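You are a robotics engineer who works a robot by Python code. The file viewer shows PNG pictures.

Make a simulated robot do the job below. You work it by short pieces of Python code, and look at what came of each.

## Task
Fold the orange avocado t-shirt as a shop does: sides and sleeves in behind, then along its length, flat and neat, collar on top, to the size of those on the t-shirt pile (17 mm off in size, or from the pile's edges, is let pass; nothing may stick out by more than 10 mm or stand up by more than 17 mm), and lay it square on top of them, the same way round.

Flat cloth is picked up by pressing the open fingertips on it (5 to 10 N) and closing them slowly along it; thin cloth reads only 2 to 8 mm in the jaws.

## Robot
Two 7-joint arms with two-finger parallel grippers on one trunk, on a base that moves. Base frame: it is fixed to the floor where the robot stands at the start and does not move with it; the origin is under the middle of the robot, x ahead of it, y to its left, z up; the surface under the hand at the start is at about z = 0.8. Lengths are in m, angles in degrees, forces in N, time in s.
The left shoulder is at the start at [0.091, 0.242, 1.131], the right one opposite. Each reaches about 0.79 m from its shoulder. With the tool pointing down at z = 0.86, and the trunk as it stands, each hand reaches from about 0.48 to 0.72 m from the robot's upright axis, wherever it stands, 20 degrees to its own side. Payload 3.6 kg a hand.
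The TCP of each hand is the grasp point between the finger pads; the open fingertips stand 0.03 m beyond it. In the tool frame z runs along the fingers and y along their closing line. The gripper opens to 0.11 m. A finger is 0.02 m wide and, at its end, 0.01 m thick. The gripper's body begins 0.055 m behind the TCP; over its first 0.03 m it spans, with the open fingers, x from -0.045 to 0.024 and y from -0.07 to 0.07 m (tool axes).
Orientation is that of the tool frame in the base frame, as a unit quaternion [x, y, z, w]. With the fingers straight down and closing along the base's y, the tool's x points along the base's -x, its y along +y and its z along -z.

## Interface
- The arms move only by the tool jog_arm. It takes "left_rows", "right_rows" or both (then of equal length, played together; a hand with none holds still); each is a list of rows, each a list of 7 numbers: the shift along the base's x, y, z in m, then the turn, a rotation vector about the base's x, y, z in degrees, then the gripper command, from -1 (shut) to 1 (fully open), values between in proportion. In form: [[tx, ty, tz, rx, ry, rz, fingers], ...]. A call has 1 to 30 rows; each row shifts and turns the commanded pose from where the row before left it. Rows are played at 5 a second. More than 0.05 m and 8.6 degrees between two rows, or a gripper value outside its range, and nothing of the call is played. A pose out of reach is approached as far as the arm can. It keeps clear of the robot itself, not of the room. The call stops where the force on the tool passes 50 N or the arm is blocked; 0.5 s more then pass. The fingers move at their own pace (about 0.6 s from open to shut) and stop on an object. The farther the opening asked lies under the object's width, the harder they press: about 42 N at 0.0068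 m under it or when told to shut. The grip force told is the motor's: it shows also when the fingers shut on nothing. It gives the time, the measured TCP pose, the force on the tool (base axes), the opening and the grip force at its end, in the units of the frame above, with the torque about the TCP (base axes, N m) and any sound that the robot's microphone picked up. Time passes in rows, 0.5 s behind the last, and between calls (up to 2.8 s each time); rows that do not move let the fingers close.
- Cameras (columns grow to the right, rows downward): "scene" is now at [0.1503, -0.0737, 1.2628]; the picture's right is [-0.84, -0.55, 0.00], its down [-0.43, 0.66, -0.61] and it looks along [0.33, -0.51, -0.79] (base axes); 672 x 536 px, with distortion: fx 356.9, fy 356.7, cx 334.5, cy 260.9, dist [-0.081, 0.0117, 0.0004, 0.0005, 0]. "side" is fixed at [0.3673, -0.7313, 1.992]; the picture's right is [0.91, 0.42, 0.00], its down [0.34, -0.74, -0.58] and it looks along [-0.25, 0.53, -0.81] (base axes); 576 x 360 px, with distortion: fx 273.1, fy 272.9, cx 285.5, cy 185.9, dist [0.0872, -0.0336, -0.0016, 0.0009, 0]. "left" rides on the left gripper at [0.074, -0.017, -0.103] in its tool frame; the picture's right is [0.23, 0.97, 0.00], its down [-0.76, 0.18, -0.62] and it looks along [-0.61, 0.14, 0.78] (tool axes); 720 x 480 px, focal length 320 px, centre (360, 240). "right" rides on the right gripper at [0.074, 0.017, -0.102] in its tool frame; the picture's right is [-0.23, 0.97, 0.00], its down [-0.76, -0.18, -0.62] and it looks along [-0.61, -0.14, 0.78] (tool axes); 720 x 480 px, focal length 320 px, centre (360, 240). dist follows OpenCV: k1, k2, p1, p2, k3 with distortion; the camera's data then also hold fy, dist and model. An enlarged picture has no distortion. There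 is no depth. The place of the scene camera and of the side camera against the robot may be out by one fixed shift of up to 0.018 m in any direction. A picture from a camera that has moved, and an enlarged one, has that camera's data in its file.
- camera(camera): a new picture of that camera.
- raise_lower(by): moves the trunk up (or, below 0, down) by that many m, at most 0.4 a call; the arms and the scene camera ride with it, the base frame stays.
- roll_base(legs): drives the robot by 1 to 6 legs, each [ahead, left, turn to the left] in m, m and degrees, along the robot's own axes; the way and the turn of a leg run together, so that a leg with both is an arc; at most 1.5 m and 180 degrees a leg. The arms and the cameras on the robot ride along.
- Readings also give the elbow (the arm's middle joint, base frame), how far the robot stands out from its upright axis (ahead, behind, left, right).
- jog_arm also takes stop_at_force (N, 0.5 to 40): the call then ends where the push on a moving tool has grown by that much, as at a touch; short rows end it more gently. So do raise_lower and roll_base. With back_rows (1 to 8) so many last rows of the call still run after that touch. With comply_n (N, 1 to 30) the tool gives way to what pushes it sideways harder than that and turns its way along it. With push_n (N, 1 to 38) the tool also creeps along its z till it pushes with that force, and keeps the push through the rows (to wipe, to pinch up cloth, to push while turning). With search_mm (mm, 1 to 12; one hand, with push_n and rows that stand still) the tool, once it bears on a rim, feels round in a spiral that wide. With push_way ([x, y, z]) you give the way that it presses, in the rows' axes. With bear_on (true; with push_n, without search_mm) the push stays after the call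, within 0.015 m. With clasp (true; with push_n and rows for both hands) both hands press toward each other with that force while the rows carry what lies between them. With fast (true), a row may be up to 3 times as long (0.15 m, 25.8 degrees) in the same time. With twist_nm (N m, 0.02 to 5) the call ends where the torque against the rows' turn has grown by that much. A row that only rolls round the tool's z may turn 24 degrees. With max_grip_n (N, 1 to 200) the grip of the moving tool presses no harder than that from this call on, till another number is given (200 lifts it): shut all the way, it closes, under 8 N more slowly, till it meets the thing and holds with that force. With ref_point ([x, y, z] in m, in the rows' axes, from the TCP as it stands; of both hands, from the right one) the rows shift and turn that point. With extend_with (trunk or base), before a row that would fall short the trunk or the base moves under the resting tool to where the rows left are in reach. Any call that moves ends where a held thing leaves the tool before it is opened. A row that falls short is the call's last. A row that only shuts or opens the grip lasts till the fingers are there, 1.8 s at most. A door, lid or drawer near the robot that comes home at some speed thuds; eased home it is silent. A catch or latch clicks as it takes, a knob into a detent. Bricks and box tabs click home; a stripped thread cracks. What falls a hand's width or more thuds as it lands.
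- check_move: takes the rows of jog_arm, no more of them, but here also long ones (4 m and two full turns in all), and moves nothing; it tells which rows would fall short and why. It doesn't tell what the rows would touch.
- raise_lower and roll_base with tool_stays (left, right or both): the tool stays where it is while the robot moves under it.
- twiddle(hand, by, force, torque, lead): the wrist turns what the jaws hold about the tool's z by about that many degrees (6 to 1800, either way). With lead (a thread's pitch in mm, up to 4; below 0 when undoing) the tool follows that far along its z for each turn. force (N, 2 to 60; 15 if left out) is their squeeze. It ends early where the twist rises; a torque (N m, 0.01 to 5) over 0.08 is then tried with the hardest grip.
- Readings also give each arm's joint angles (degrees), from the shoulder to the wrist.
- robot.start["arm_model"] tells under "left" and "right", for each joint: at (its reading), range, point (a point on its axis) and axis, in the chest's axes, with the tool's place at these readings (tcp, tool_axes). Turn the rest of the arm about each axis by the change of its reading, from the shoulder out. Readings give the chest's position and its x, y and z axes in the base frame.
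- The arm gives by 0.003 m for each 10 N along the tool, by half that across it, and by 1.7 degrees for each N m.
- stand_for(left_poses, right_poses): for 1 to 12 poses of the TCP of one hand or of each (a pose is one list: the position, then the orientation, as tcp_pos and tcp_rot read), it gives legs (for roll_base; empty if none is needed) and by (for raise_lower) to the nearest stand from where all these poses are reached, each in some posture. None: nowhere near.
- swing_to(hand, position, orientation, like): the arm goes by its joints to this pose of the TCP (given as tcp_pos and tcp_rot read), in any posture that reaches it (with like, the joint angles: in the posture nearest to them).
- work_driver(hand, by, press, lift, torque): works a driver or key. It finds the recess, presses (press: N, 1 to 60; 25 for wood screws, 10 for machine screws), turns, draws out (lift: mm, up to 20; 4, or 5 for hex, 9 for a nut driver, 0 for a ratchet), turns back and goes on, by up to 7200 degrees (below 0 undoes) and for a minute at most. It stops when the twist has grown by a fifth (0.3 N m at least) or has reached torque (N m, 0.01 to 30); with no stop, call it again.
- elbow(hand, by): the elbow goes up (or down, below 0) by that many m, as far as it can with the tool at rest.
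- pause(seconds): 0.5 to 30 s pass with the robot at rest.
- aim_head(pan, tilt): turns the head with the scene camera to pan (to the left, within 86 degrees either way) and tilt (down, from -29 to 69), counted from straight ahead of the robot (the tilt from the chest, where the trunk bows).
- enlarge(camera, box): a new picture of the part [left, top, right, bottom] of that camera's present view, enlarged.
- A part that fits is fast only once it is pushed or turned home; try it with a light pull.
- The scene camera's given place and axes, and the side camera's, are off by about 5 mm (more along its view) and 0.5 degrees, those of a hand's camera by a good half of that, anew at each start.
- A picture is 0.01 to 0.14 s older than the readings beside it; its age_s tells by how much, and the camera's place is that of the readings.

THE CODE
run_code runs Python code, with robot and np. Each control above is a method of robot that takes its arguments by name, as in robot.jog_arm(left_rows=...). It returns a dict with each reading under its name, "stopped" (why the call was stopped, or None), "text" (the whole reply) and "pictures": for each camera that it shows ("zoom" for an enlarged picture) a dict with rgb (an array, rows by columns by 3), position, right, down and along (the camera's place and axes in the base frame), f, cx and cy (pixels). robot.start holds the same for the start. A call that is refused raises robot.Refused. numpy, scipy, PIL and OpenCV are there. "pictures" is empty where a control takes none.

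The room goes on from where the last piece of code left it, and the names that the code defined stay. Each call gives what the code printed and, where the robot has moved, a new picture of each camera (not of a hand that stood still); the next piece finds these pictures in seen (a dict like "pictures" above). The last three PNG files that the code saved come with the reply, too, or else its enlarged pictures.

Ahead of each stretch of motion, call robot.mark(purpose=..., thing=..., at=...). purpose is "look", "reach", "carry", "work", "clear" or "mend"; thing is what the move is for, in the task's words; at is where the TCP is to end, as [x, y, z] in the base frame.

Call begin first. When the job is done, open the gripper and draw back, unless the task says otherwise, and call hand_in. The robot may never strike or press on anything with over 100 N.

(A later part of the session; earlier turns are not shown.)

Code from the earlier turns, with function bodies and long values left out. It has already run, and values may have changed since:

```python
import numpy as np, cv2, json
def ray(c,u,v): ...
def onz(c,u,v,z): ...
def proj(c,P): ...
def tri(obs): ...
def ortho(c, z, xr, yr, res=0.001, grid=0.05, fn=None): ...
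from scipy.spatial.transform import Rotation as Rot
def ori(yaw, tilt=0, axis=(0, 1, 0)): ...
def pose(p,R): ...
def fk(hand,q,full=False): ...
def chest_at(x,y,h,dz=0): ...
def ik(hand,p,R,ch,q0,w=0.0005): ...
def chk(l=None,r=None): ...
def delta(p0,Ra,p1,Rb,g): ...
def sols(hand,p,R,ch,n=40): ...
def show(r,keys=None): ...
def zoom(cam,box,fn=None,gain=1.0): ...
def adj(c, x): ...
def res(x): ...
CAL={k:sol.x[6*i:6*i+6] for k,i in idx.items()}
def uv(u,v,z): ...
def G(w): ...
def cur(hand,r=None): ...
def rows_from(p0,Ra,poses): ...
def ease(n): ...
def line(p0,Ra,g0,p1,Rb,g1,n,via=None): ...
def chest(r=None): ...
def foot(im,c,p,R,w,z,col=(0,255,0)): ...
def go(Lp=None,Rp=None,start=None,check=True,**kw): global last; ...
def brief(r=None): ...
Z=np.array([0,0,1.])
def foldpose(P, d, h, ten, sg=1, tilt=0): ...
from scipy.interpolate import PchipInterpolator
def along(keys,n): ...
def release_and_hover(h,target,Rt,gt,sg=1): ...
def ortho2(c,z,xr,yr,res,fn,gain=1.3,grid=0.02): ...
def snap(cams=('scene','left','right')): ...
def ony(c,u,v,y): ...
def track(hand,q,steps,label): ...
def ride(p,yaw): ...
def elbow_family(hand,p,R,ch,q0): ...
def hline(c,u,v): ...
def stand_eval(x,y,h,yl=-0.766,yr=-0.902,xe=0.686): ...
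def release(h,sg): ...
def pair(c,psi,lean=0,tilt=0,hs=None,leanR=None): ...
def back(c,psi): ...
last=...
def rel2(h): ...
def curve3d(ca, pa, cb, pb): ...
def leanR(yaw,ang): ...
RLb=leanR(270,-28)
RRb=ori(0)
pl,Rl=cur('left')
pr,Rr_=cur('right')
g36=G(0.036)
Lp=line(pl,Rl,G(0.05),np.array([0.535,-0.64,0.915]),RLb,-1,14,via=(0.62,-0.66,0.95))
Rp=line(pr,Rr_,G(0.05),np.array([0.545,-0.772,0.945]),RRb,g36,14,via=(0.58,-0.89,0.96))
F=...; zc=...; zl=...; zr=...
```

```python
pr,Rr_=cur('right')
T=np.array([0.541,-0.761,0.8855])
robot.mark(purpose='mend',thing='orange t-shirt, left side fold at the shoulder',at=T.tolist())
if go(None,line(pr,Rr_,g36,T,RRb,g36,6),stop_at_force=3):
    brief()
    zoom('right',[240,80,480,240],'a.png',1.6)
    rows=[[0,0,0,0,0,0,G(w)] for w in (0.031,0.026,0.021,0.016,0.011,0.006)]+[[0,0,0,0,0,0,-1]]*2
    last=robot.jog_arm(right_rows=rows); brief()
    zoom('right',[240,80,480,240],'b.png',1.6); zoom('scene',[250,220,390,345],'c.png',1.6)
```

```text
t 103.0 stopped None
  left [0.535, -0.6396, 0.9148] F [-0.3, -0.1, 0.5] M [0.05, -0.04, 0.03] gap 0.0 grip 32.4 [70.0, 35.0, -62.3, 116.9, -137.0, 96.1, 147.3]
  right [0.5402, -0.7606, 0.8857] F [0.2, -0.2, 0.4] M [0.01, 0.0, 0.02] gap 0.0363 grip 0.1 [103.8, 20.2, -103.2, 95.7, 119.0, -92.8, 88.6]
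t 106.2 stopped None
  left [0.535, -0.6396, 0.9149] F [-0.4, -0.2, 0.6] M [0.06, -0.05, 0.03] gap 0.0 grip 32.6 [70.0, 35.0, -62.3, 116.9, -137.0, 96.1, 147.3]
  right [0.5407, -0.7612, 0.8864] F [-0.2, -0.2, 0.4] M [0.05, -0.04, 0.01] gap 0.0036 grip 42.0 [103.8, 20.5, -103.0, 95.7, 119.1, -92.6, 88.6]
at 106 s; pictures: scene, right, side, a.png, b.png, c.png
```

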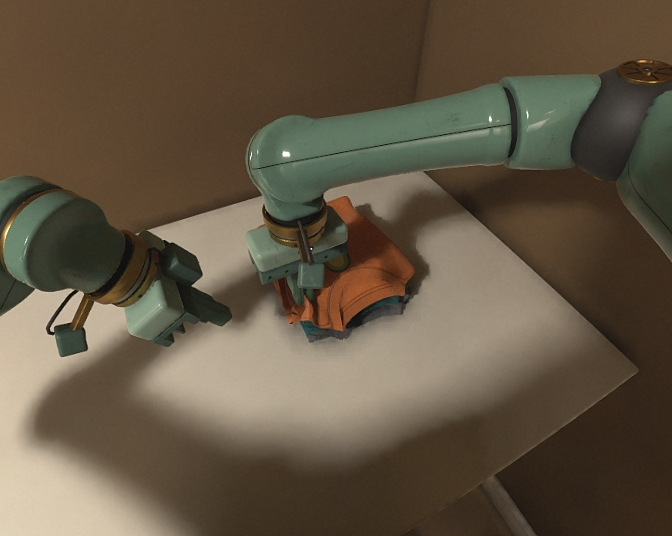

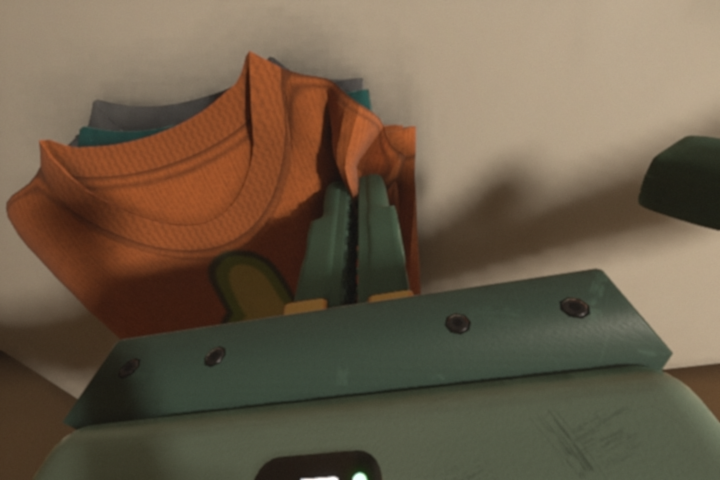

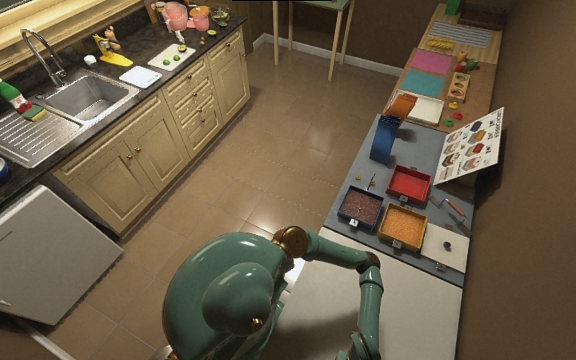

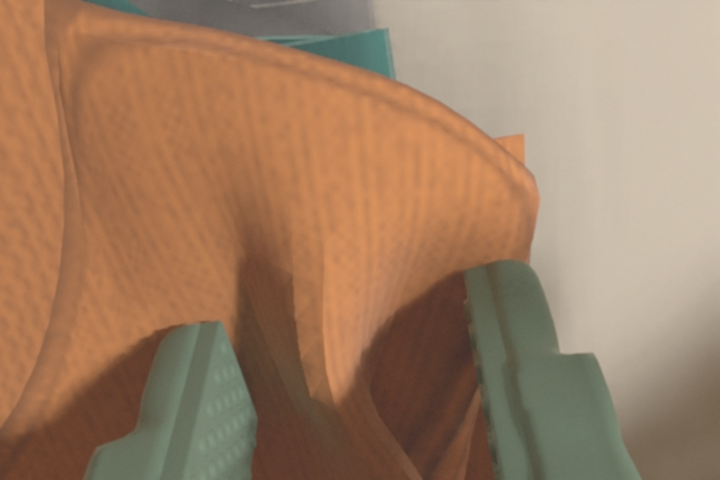

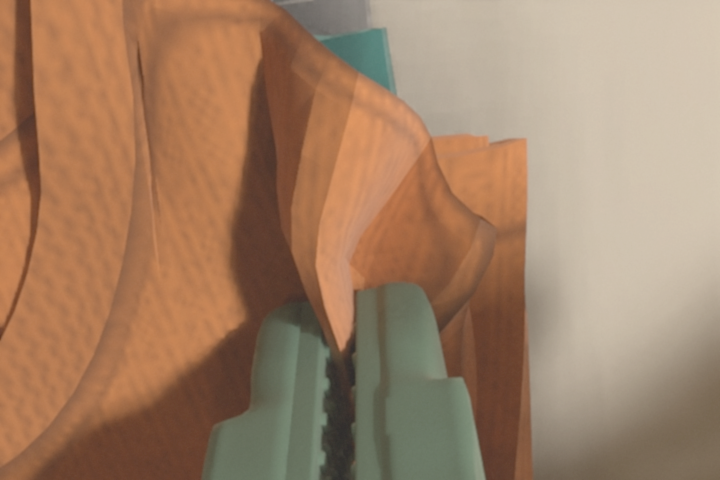

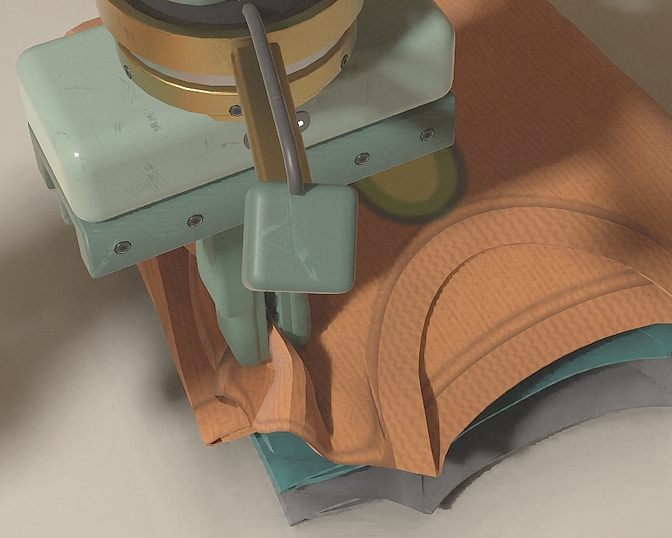

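```python
def tipR(tip,yaw,tilt):
    # tilt>0: wrist toward -y
    R=Rot.from_euler('x',tilt,degrees=True)*ori(yaw)
    return (np.array(tip)-0.03*R.as_matrix()[:,2],R,-1)
pr,Rr_=cur('right'); tip0=pr-0.03*Z
K=np.array([[*tip0,0,0],[0.549,-0.782,0.89,5,5],[0.567,-0.812,0.915,13,12],[0.583,-0.836,0.925,20,18]])
W=PchipInterpolator([0,0.36,0.72,1],K)(ease(11))
Rp=[tipR(w[:3],w[3],w[4]) for w in W]
robot.mark(purpose='mend',thing='lift the left edge of the top half of the orange t-shirt',at=Rp[-1][0].tolist())
if go(None,Rp):
    brief(); F=snap()
    zc=adj(zoom('scene',[245,215,385,345],'c.png',1.6),CAL['scene'])
    zl=adj(zoom('left',[240,110,560,323],'a.png',1.8),CAL['left'])
```

```text
t 108.8 stopped None
  left [0.535, -0.6398, 0.9149] F [-0.2, -0.5, 0.9] M [0.12, -0.03, 0.01] gap 0.0 grip 32.4 [70.0, 35.0, -62.3, 117.0, -137.0, 96.1, 147.3]
  right [0.5829, -0.8455, 0.9525] F [-0.4, -0.2, -0.4] M [-0.01, -0.02, -0.06] gap 0.0036 grip 41.9 [100.0, 34.4, -87.5, 85.7, 132.1, -96.6, 45.8]
at 109 s; pictures: scene, right, side, c.png, a.png
```

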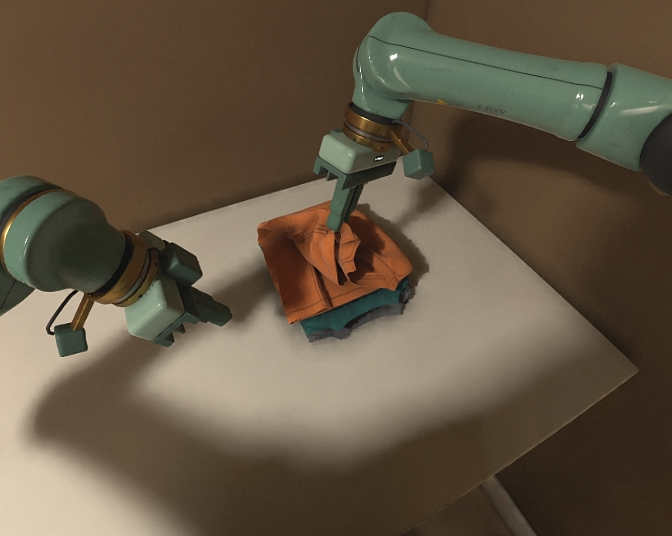

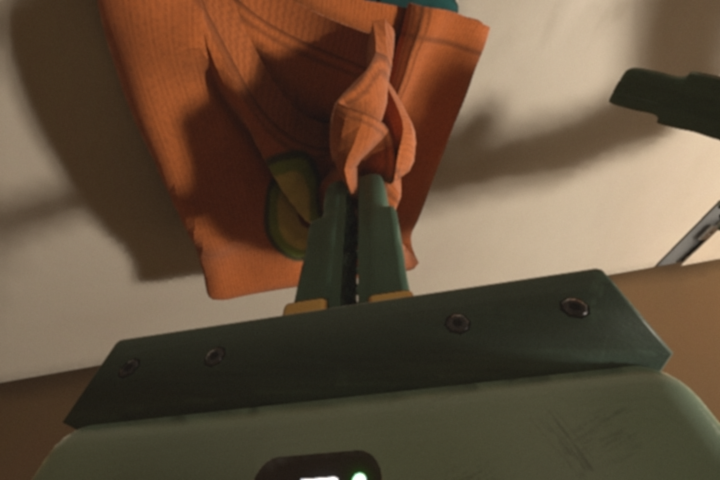

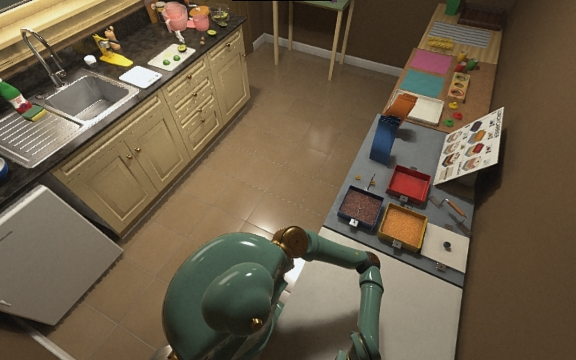

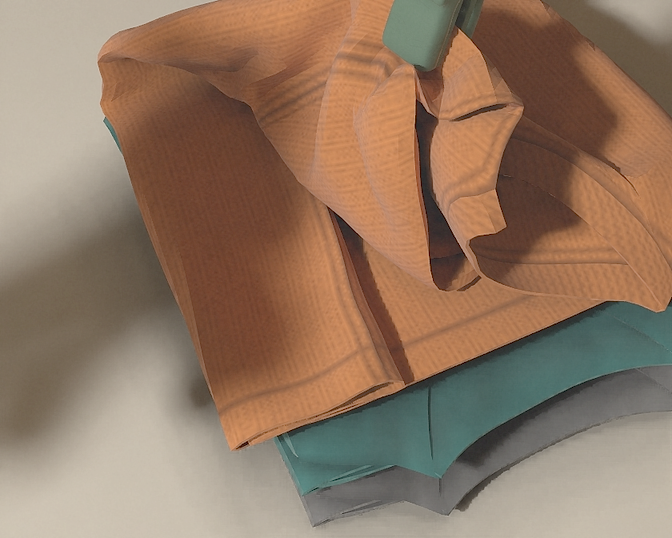

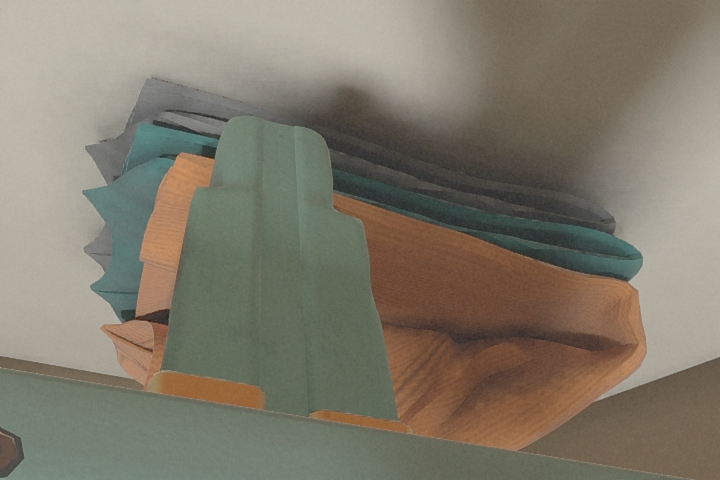

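```python
print('hem L',tri([(zc,233,449),(F['right'],489,27),(zl,179,153)]))
print('flap inner',tri([(zc,403,383),(F['right'],410,5),(zl,141,259)]))
print('hem edge',[onz(zc,u,v,0.847).round(3) for u,v in ((410,385),(500,345),(600,303))])
print('flap edge further',onz(zc,330,210,0.853))
z4=adj(zoom('scene',[335,225,425,320],'a.png',1.8),CAL['scene'])
ortho2(adj(zoom('scene',[245,190,430,350]),CAL['scene']),0.85,(0.46,0.74),(-0.98,-0.70),0.0004,'b.png',1.6,grid=0.02);
```

```text
hem L (array([ 0.517, -0.727,  0.845]), [0.0027, 0.0022, 0.0007])
flap inner (array([ 0.509, -0.788,  0.854]), [0.0025, 0.0021, 0.0013])
hem edge [array([ 0.513, -0.79 ,  0.847]), array([ 0.513, -0.826,  0.847]), array([ 0.512, -0.867,  0.847])]
flap edge further [ 0.593 -0.799  0.853]
at 109 s; pictures: a.png, b.png
```

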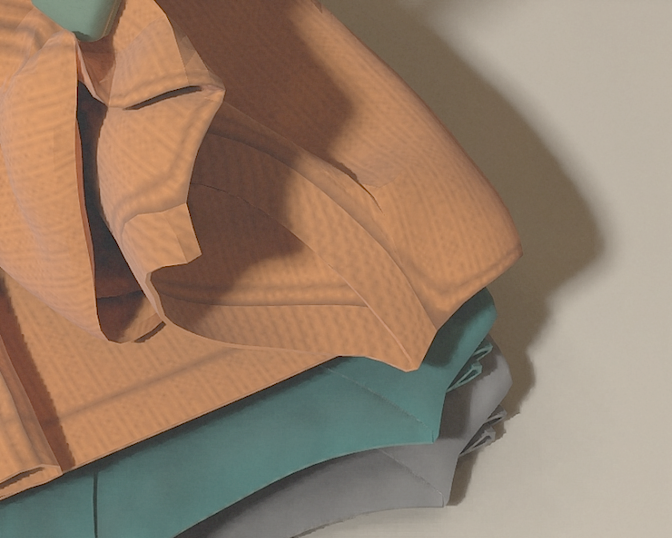

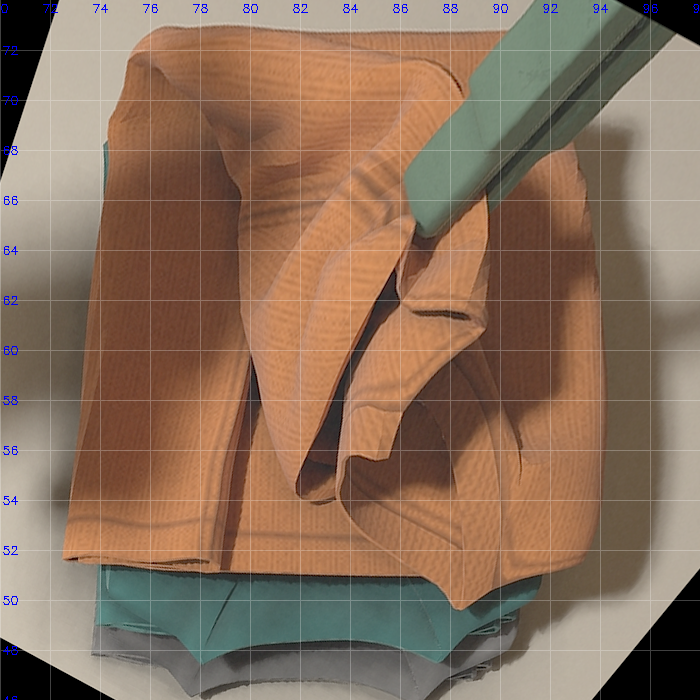

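```python
def tipL(tip,ang=-28,yaw=270,g=-1):
    R=leanR(yaw,ang); return (np.array(tip)-0.03*R.as_matrix()[:,2],R,g)
pl,Rl=cur('left')
P_=tipL((0.531,-0.763,0.8535))
Lp=line(pl,Rl,-1,P_[0],P_[1],-1,9,via=(0.532,-0.742,0.925))
full=Lp+[tipL((0.531,-0.805,0.8535))]
print(chk(rows_from(pl,Rl,full)))
robot.mark(purpose='mend',thing='hem flap of the orange t-shirt, left side',at=P_[0].tolist())
if go(Lp,None):
    brief()
    zl=adj(zoom('left',[220,60,520,260],'a.png',1.8),CAL['left'])
    zc=adj(zoom('scene',[260,255,370,345],'c.png',1.6),CAL['scene'])
```

```text
every row is in reach
t 111.4 stopped None
  left [0.5307, -0.7494, 0.8799] F [-0.1, 0.2, 0.3] M [0.0, -0.01, 0.02] gap 0.0 grip 32.6 [70.7, 15.8, -68.5, 100.0, -144.9, 92.6, 150.7]
  right [0.5829, -0.8453, 0.9526] F [-0.3, 0.0, -0.2] M [-0.04, 0.0, -0.06] gap 0.0036 grip 42.2 [100.1, 34.4, -87.6, 85.7, 132.1, -96.6, 46.0]
at 111 s; pictures: scene, left, side, a.png, c.png
```

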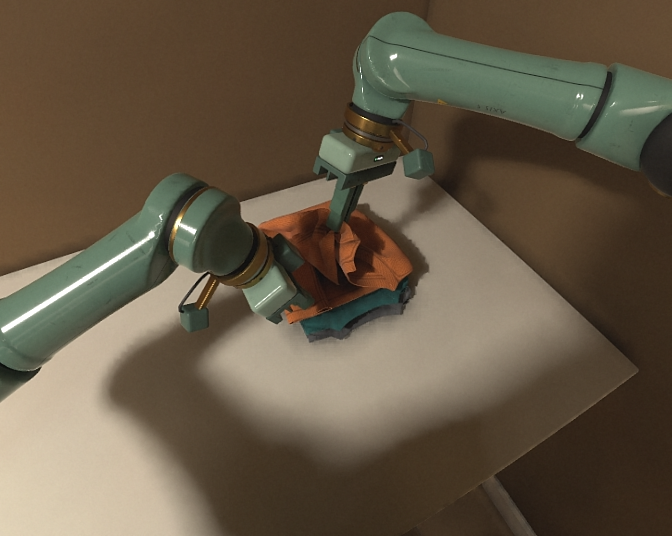

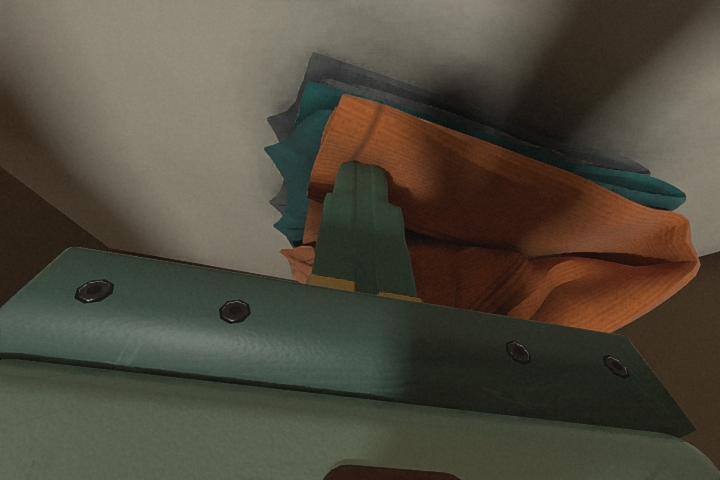

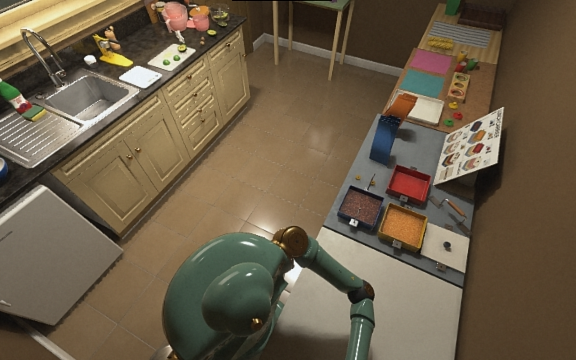

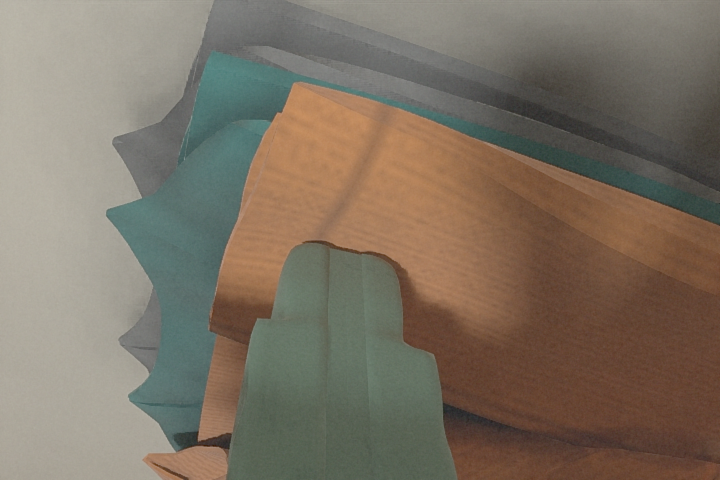

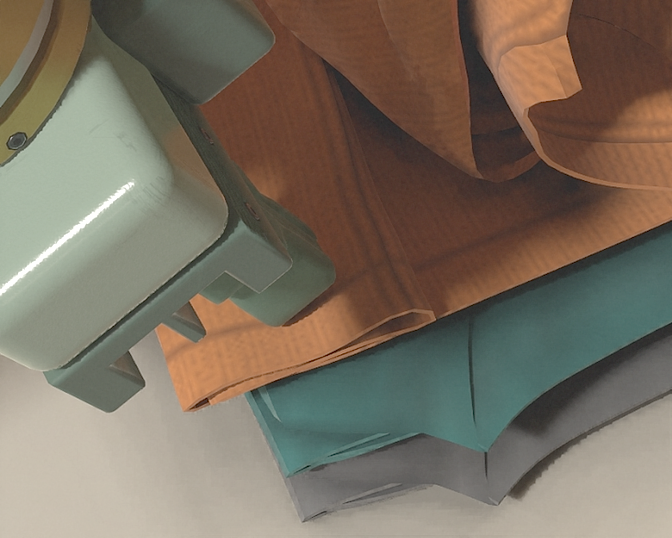

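```python
Lp=[tipL((0.531,y,z)) for y,z in ((-0.7635,0.8518),(-0.766,0.851),(-0.770,0.851),(-0.774,0.851),(-0.778,0.851))]
robot.mark(purpose='mend',thing='draw the hem flap of the orange t-shirt inward',at=Lp[-1][0].tolist())
if go(Lp,None):
    brief()
    zl=adj(zoom('left',[220,60,520,260],'a.png',1.8),CAL['left'])
    zc=adj(zoom('scene',[260,255,370,345],'c.png',1.6),CAL['scene'])
```

```text
t 112.8 stopped None
  left [0.5311, -0.7632, 0.8774] F [-0.4, 0.0, 0.2] M [0.02, -0.04, 0.03] gap 0.0 grip 32.7 [70.9, 13.3, -68.9, 97.2, -145.3, 92.1, 150.7]
  right [0.5828, -0.8451, 0.9526] F [-0.4, -0.1, -0.6] M [-0.01, -0.02, -0.07] gap 0.0036 grip 42.3 [100.1, 34.4, -87.6, 85.7, 132.1, -96.6, 46.0]
at 113 s; pictures: scene, left, side, a.png, c.png
```

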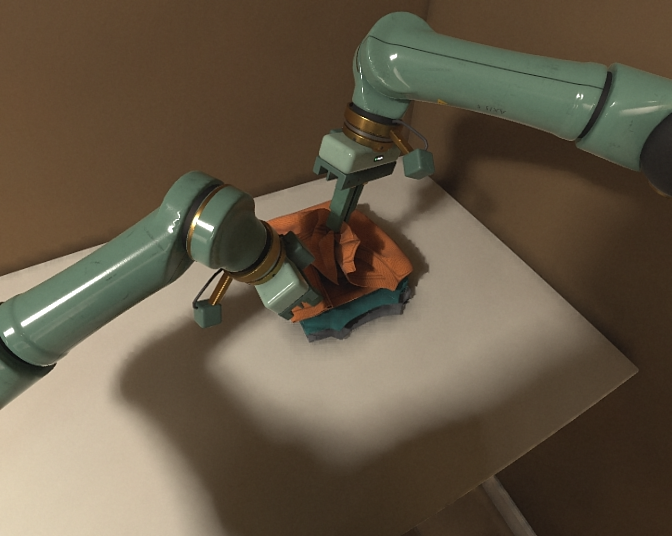

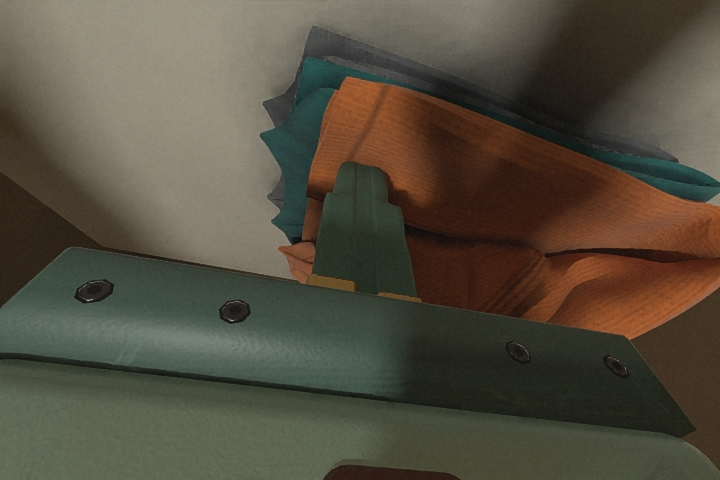

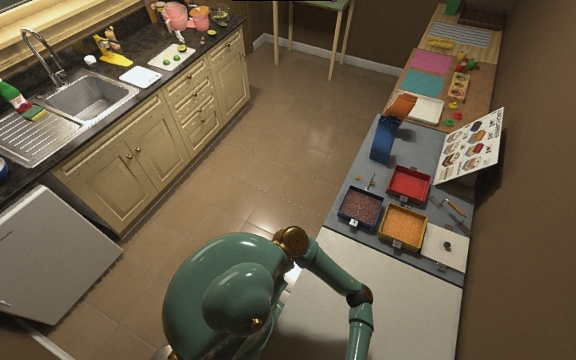

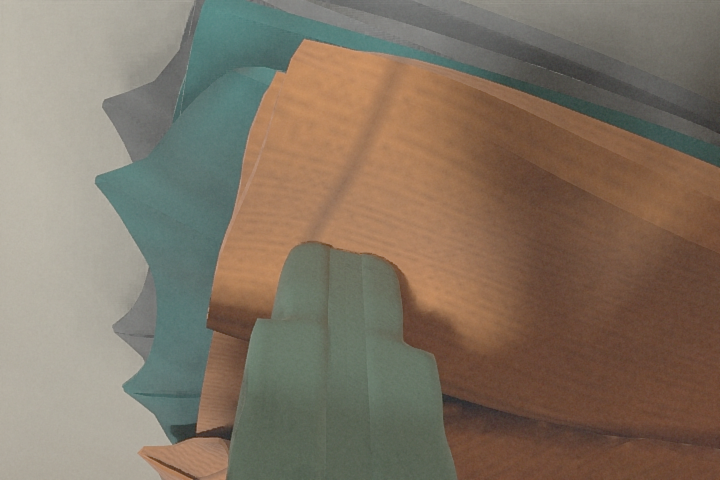

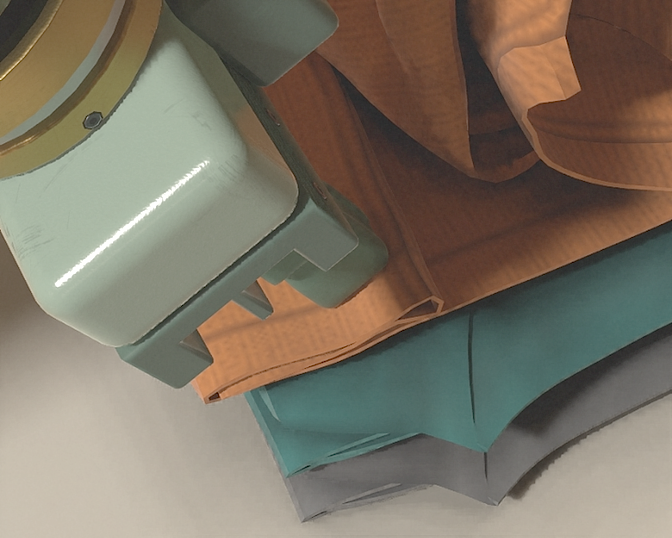

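```python
Lp=[tipL((0.531,y,z)) for y,z in ((-0.780,0.850),(-0.784,0.8498),(-0.789,0.8498),(-0.794,0.8498),(-0.799,0.8498),(-0.803,0.8498),(-0.805,0.8498))]
robot.mark(purpose='mend',thing='draw the hem flap of the orange t-shirt inward',at=Lp[-1][0].tolist())
if go(Lp,None):
    brief()
    zl=adj(zoom('left',[220,20,520,220],'a.png',1.8),CAL['left'])
    zc=adj(zoom('scene',[270,255,380,345],'c.png',1.6),CAL['scene'])
    zr=adj(zoom('right',[340,0,560,147],'b.png',1.6),CAL['right'])
```

```text
t 114.6 stopped None
  left [0.5311, -0.7908, 0.8763] F [0.0, 0.0, 0.3] M [0.05, -0.01, 0.01] gap 0.0 grip 32.5 [71.7, 8.4, -69.5, 91.8, -146.3, 91.4, 151.1]
  right [0.5826, -0.845, 0.9529] F [-0.5, -0.1, -0.3] M [-0.02, -0.02, -0.07] gap 0.0036 grip 42.3 [100.1, 34.4, -87.6, 85.8, 132.1, -96.6, 46.0]
at 115 s; pictures: scene, left, side, a.png, c.png, b.png
```

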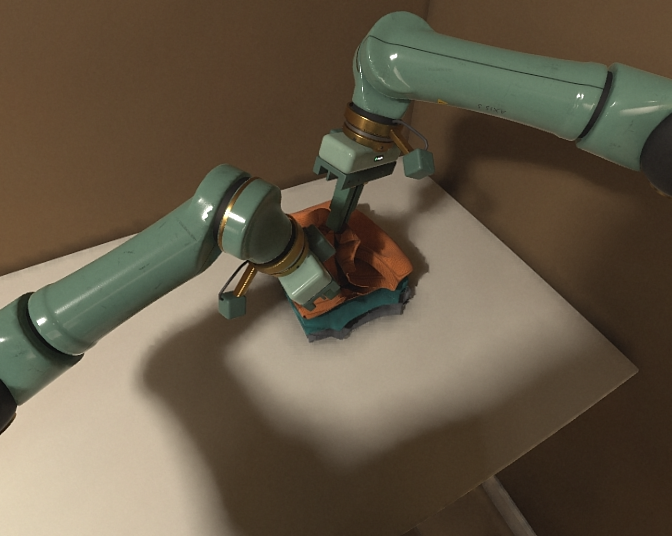

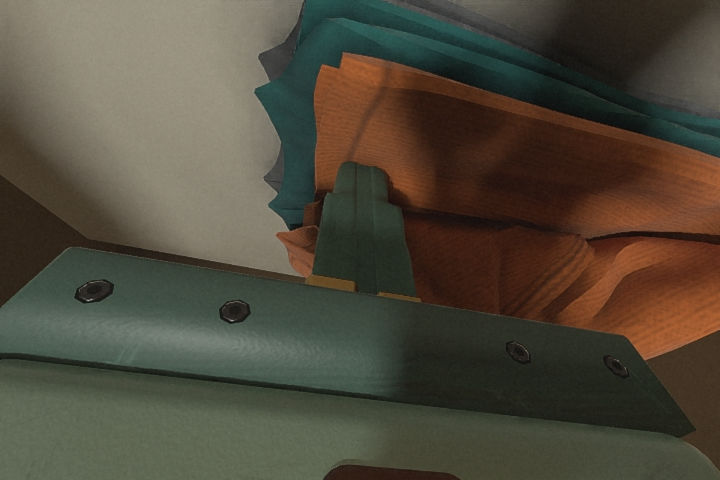

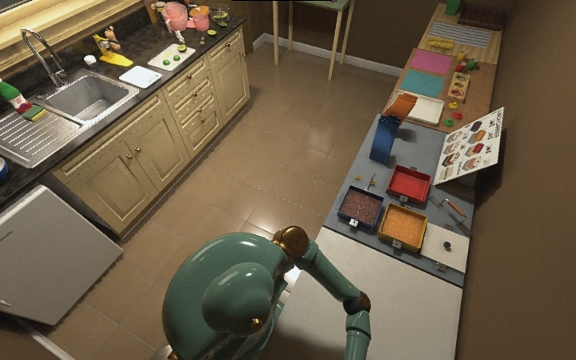

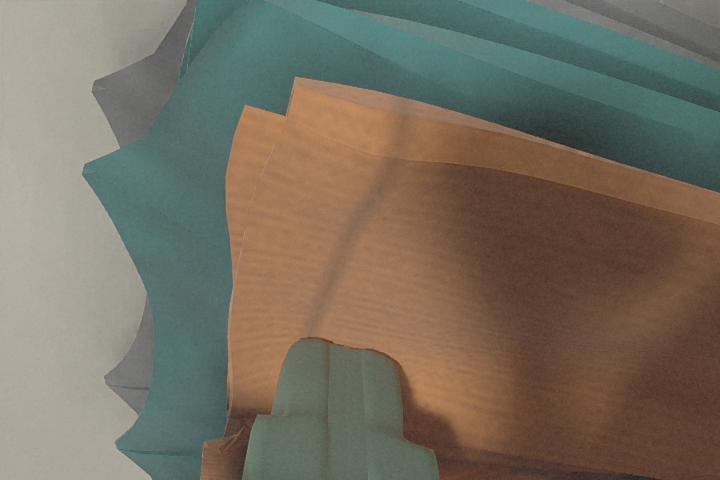

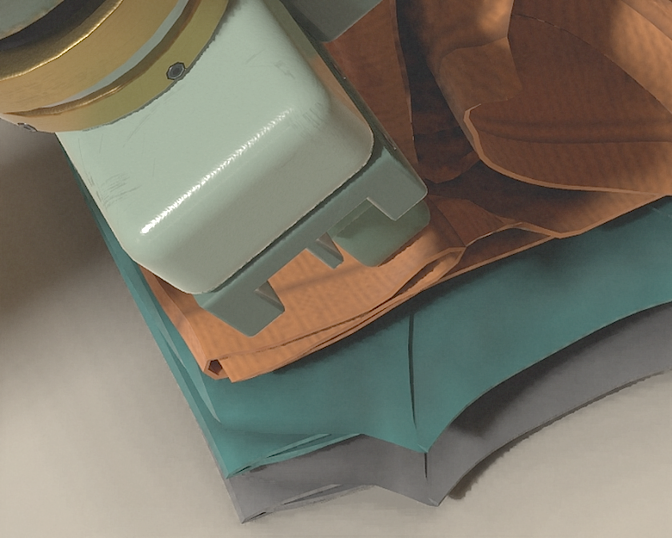

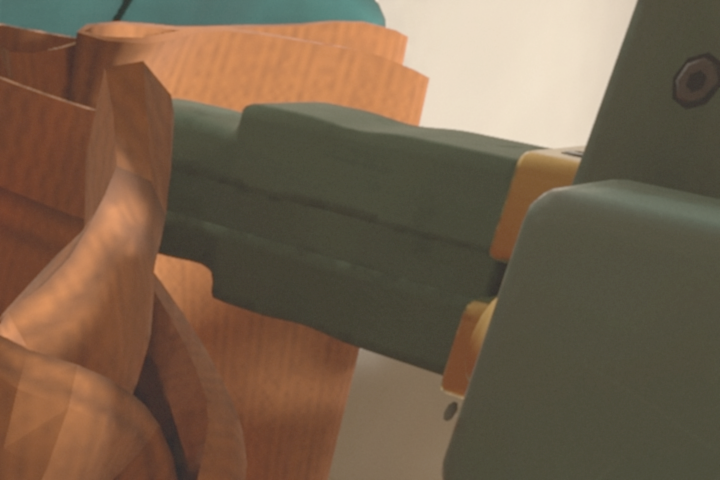

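```python
print('hem L before lift',tri([(zc,207,372),(zl,296,78),(zr,428,78)]))
pl,Rl=cur('left')
Lp=[(pl+np.array([0,0.001,0.006]),Rl,-1),(pl+np.array([0,0.008,0.018]),Rl,-1)]
Lp+=line(Lp[-1][0],Rl,-1,np.array([0.585,-0.63,0.925]),RLb,-1,7,via=(0.535,-0.745,0.925))
robot.mark(purpose='clear',thing='hem flap of the orange t-shirt',at=Lp[-1][0].tolist())
if go(Lp,None):
    brief(); F=snap()
    zl=adj(zoom('left',[180,90,500,303],'a.png',1.8),CAL['left'])
    zc=adj(zoom('scene',[245,215,385,345],'c.png',1.6),CAL['scene'])
    ortho2(adj(zoom('scene',[245,190,430,350]),CAL['scene']),0.85,(0.46,0.74),(-0.98,-0.70),0.0004,'b.png',1.6,grid=0.02);
```

```text
hem L before lift (array([ 0.515, -0.746,  0.852]), [0.0014, 0.0005, 0.001])
t 117.1 stopped None
  left [0.5851, -0.6302, 0.926] F [-0.4, -0.2, 0.6] M [0.05, -0.05, 0.04] gap 0.0 grip 32.5 [72.4, 35.0, -59.8, 107.5, -132.7, 96.6, 138.0]
  right [0.5826, -0.8453, 0.9528] F [-0.2, -0.1, -0.2] M [-0.02, 0.01, -0.06] gap 0.0036 grip 41.9 [100.1, 34.4, -87.6, 85.8, 132.1, -96.6, 46.0]
at 117 s; pictures: scene, left, side, a.png, c.png, b.png
```

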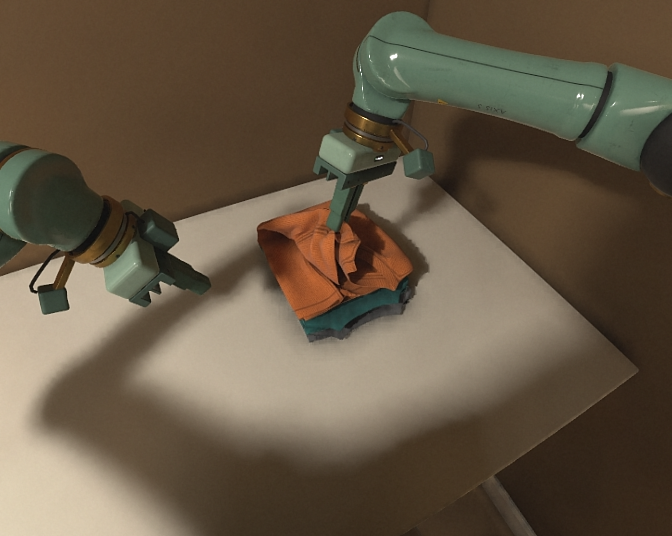

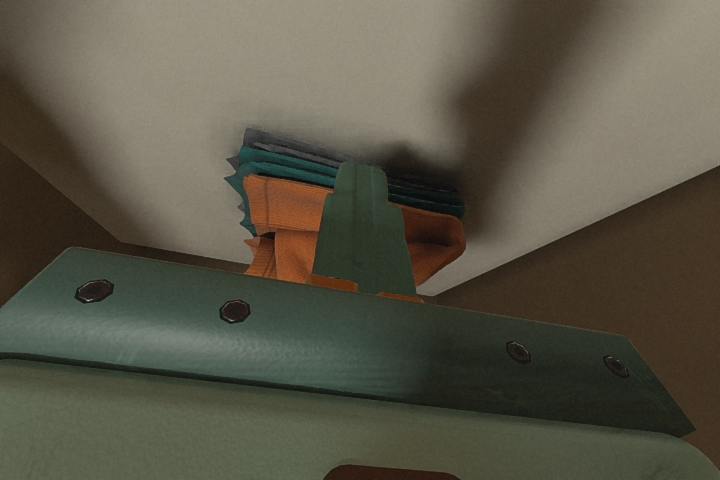

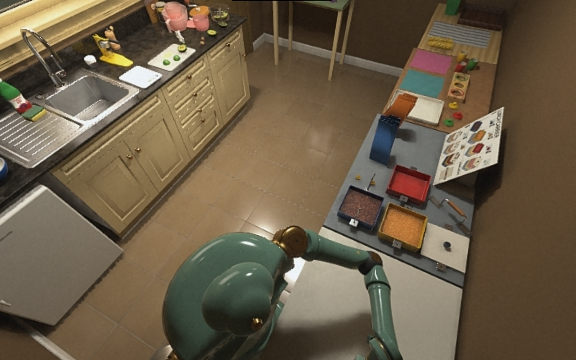

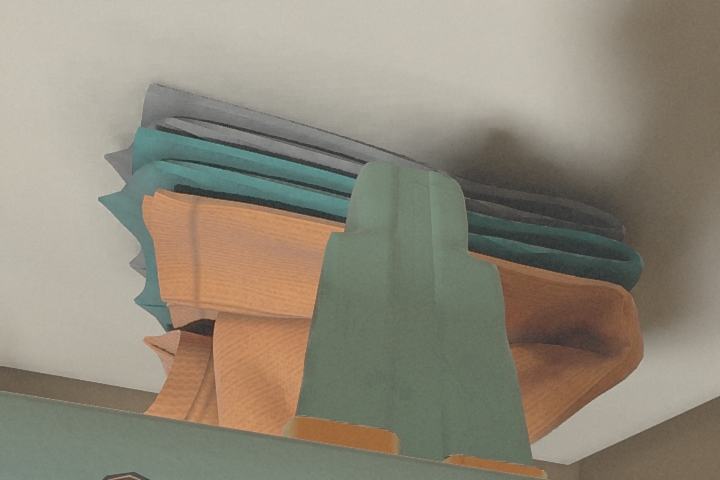

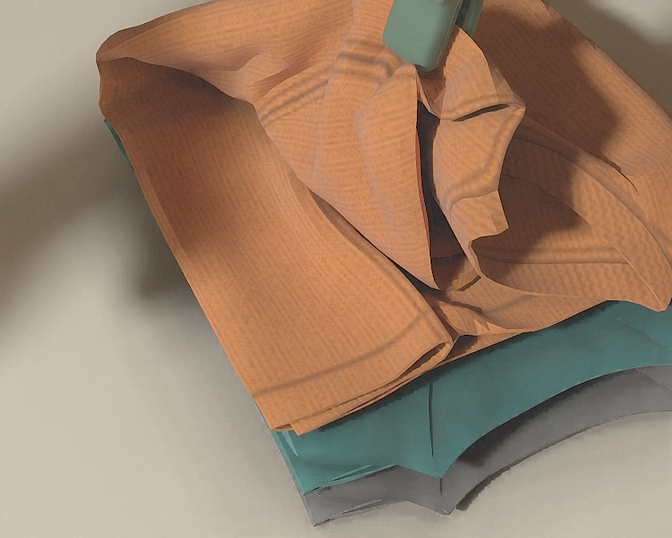

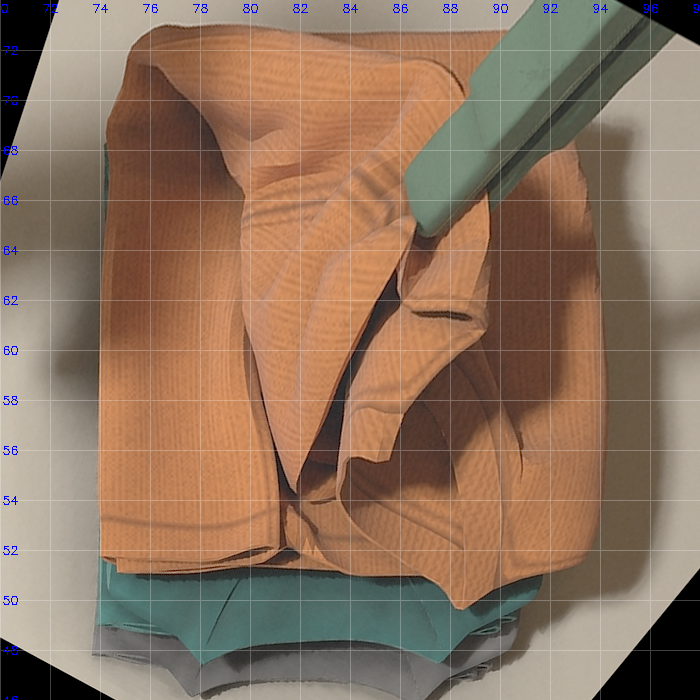

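```python
pr,Rr_=cur('right'); tip0=pr+0.03*Rr_.as_matrix()[:,2]
K=np.array([[*tip0,20,18],[0.581,-0.848,0.900,20,4],[0.577,-0.852,0.884,18,-12],[0.563,-0.822,0.879,10,-21],[0.549,-0.787,0.875,3,-22],[0.541,-0.764,0.870,0,-22]])
W=PchipInterpolator([0,0.2,0.4,0.62,0.82,1],K)(ease(20))
Rp=[tipR(w[:3],w[3],w[4]) for w in W]
pl,Rl=cur('left')
Lq=line(pl,Rl,-1,np.array([0.595,-0.545,0.93]),RLb,1,8); Lp=Lq+[Lq[-1]]*12
robot.mark(purpose='mend',thing='tuck the left side of the top half of the orange t-shirt in behind',at=Rp[-1][0].tolist())
if go(Lp,Rp):
    brief(); F=snap()
    zl=adj(zoom('left',[250,160,470,307],'a.png',1.8),CAL['left'])
    zc=adj(zoom('scene',[245,215,425,355],'c.png',1.6),CAL['scene'])
    zr=adj(zoom('right',[200,20,500,220],'b.png',1.6),CAL['right'])
```

```text
t 121.8 stopped None
  left [0.595, -0.5447, 0.9292] F [-0.2, 0.0, 0.4] M [0.03, -0.04, 0.02] gap 0.1101 grip 0.1 [68.8, 48.6, -54.7, 111.7, -124.9, 96.0, 129.7]
  right [0.5408, -0.7521, 0.8979] F [-0.3, -0.4, 0.0] M [0.06, -0.04, 0.09] gap 0.0036 grip 41.9 [111.9, 5.1, -113.5, 89.8, 126.7, -106.8, 102.0]
at 122 s; pictures: scene, right, left, side, a.png, c.png, b.png
```

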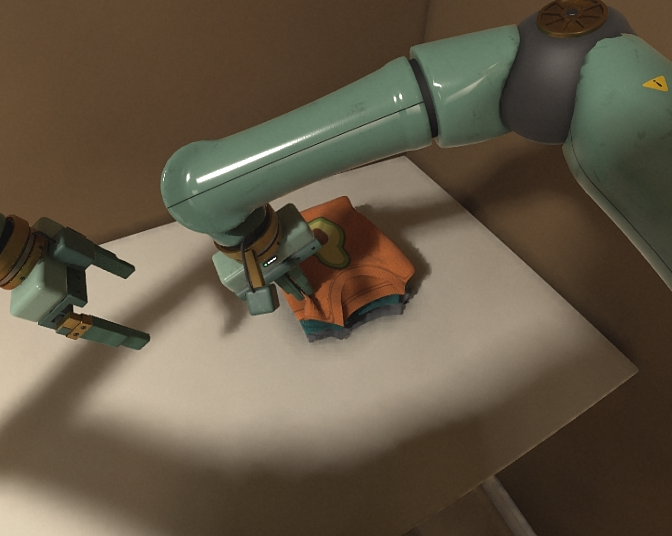

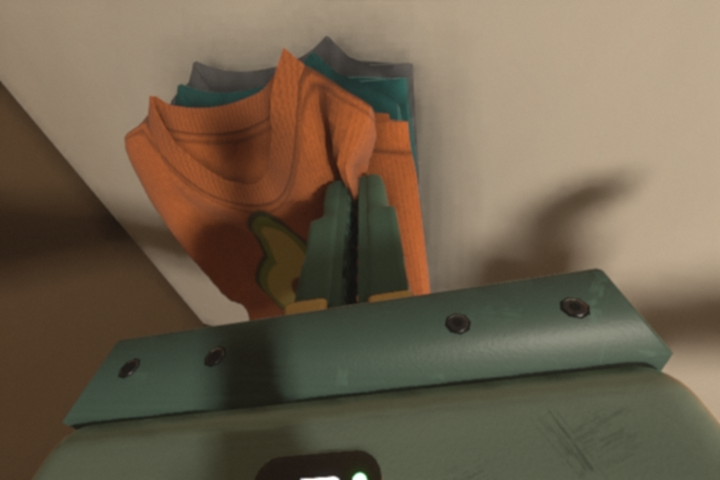

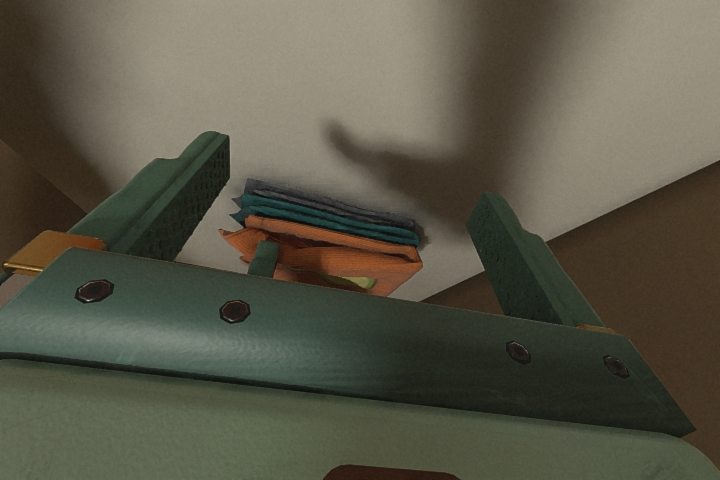

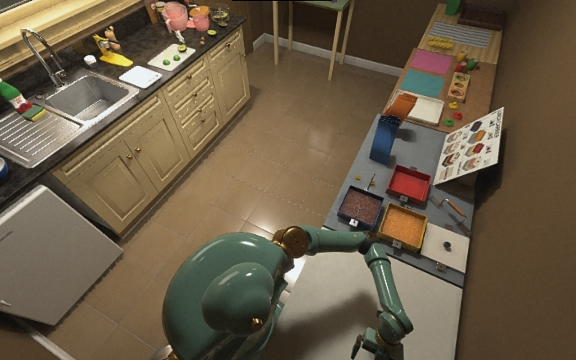

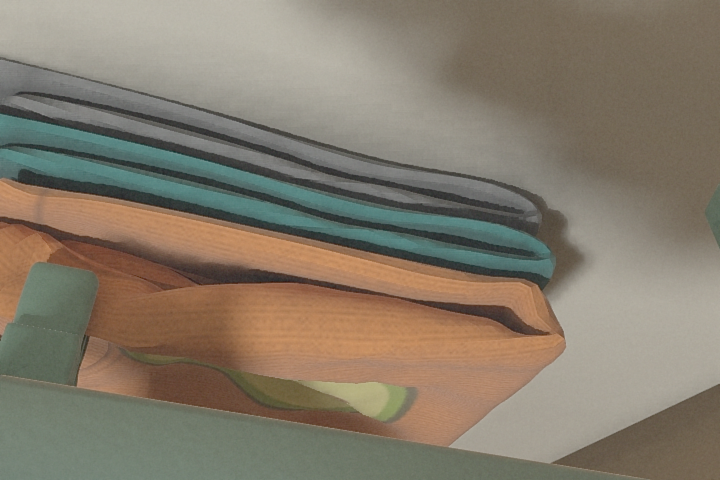

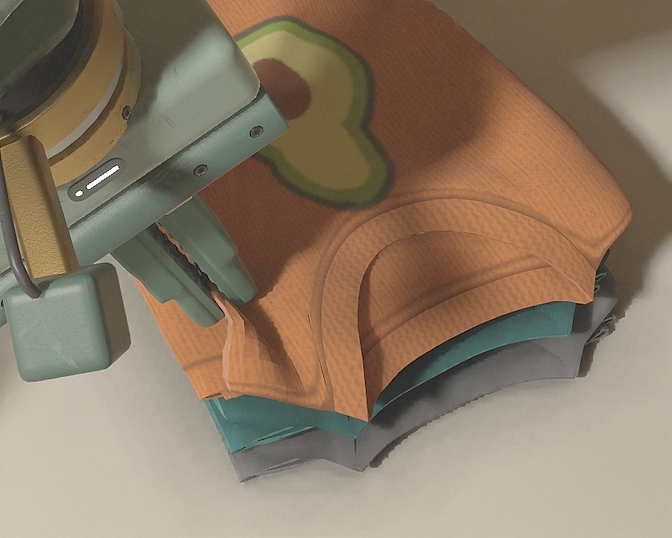

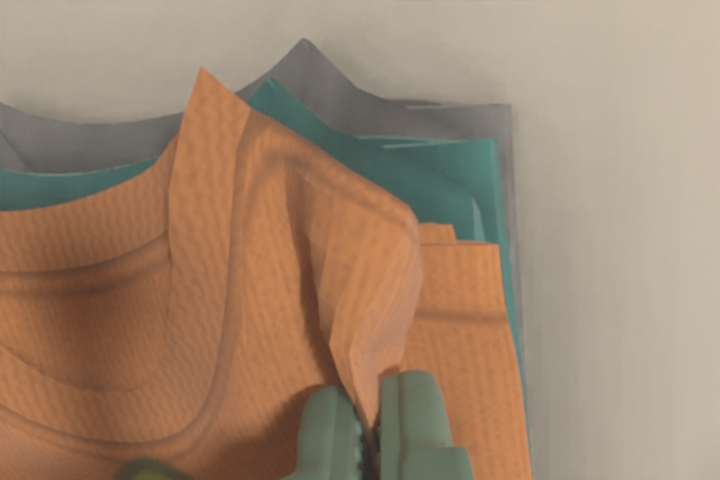

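```python
print('collar L',tri([(zc,367,421),(zr,202,68),(F['left'],221,231)]))
print('collar R',tri([(zc,591,303),(F['right'],151,96)]))
print('R shoulder',tri([(zc,632,215),(F['right'],125,140)]))
print('L shoulder',tri([(zc,227,387),(zr,417,222)]))
print('hem L',tri([(zc,200,398),(zr,499,245)]))
print('avocado tip',tri([(zc,362,207),(F['right'],258,211)]))
print('collar front',tri([(zc,420,197),(F['right'],228,203)]))
def onx(c,u,v,x):
    p,d=ray(c,u,v); return p+d*(x-p[0])/d[0]
for u,v in ((200,288),(300,283),(400,297),(480,320),(540,338)): print((u,v),ony(zl,u,v,-0.75).round(3),ony(zl,u,v,-0.76).round(3))
for u,v in ((200,361),(280,380),(380,386)): print('crest',(u,v),ony(zl,u,v,-0.77).round(3),ony(zl,u,v,-0.79).round(3))
for u,v in ((200,218),(400,262),(200,255),(400,288)): print('hem half',(u,v),ony(zl,u,v,-0.743).round(3))
```

```text
collar L (array([ 0.477, -0.787,  0.853]), [0.0004, 0.0003, 0.0007])
collar R (array([ 0.486, -0.894,  0.847]), [0.0011, 0.0011])
R shoulder (array([ 0.507, -0.928,  0.859]), [0.0003, 0.0003])
L shoulder (array([ 0.502, -0.744,  0.872]), [0.0005, 0.0005])
hem L (array([ 0.514, -0.737,  0.853]), [0.0007, 0.0007])
avocado tip (array([ 0.551, -0.826,  0.874]), [0.0006, 0.0006])
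collar front (array([ 0.548, -0.851,  0.87 ]), [0.0, 0.0])
(200, 288) [ 0.579 -0.75   0.868] [ 0.579 -0.76   0.864]
(300, 283) [ 0.61 -0.75  0.86] [ 0.611 -0.76   0.856]
(400, 297) [ 0.643 -0.75   0.858] [ 0.645 -0.76   0.854]
(480, 320) [ 0.671 -0.75   0.86 ] [ 0.674 -0.76   0.856]
(540, 338) [ 0.692 -0.75   0.863] [ 0.696 -0.76   0.859]
crest (200, 361) [ 0.584 -0.77   0.885] [ 0.584 -0.79   0.879]
crest (280, 380) [ 0.61  -0.77   0.887] [ 0.612 -0.79   0.881]
crest (380, 386) [ 0.644 -0.77   0.883] [ 0.648 -0.79   0.876]
hem half (200, 218) [ 0.575 -0.743  0.847]
hem half (400, 262) [ 0.641 -0.743  0.849]
hem half (200, 255) [ 0.577 -0.743  0.86 ]
hem half (400, 288) [ 0.642 -0.743  0.858]
at 122 s; pictures: none, as the robot has not moved
```

```python
pr,Rr_=cur('right')
Rp=[(pr+np.array([0,dy,dz]),Rr_,G(w)) for w,dy,dz in ((0.012,0.002,0.001),(0.022,0.005,0.004),(0.032,0.008,0.009),(0.036,0.011,0.02),(0.036,0.012,0.036))]
Rp+=line(Rp[-1][0],Rr_,G(0.036),np.array([0.60,-0.80,1.0]),ori(0),1,8,via=(0.55,-0.745,0.99))
robot.mark(purpose='clear',thing='orange t-shirt, left shoulder',at=Rp[-1][0].tolist())
if go(None,Rp):
    brief(); F=snap()
    zl=adj(zoom('left',[210,160,450,320],'a.png',1.8),CAL['left'])
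    zc=adj(zoom('scene',[245,190,430,350],'c.png',1.6),CAL['scene'])
    ortho2(F['right'],0.865,(0.46,0.74),(-0.98,-0.70),0.0004,'b.png',1.6,grid=0.02);
```

```text
t 125.0 stopped None
  left [0.595, -0.5446, 0.9292] F [0.0, -0.2, 0.8] M [0.08, 0.0, 0.01] gap 0.1101 grip 0.0 [69.1, 48.7, -54.6, 111.9, -124.9, 96.3, 129.8]
  right [0.6007, -0.8001, 0.9999] F [-0.4, -0.1, -0.3] M [0.02, -0.05, 0.0] gap 0.1101 grip 0.1 [113.6, 19.0, -97.3, 79.0, 136.7, -108.2, 79.8]
at 125 s; pictures: scene, right, side, a.png, c.png, b.png
```

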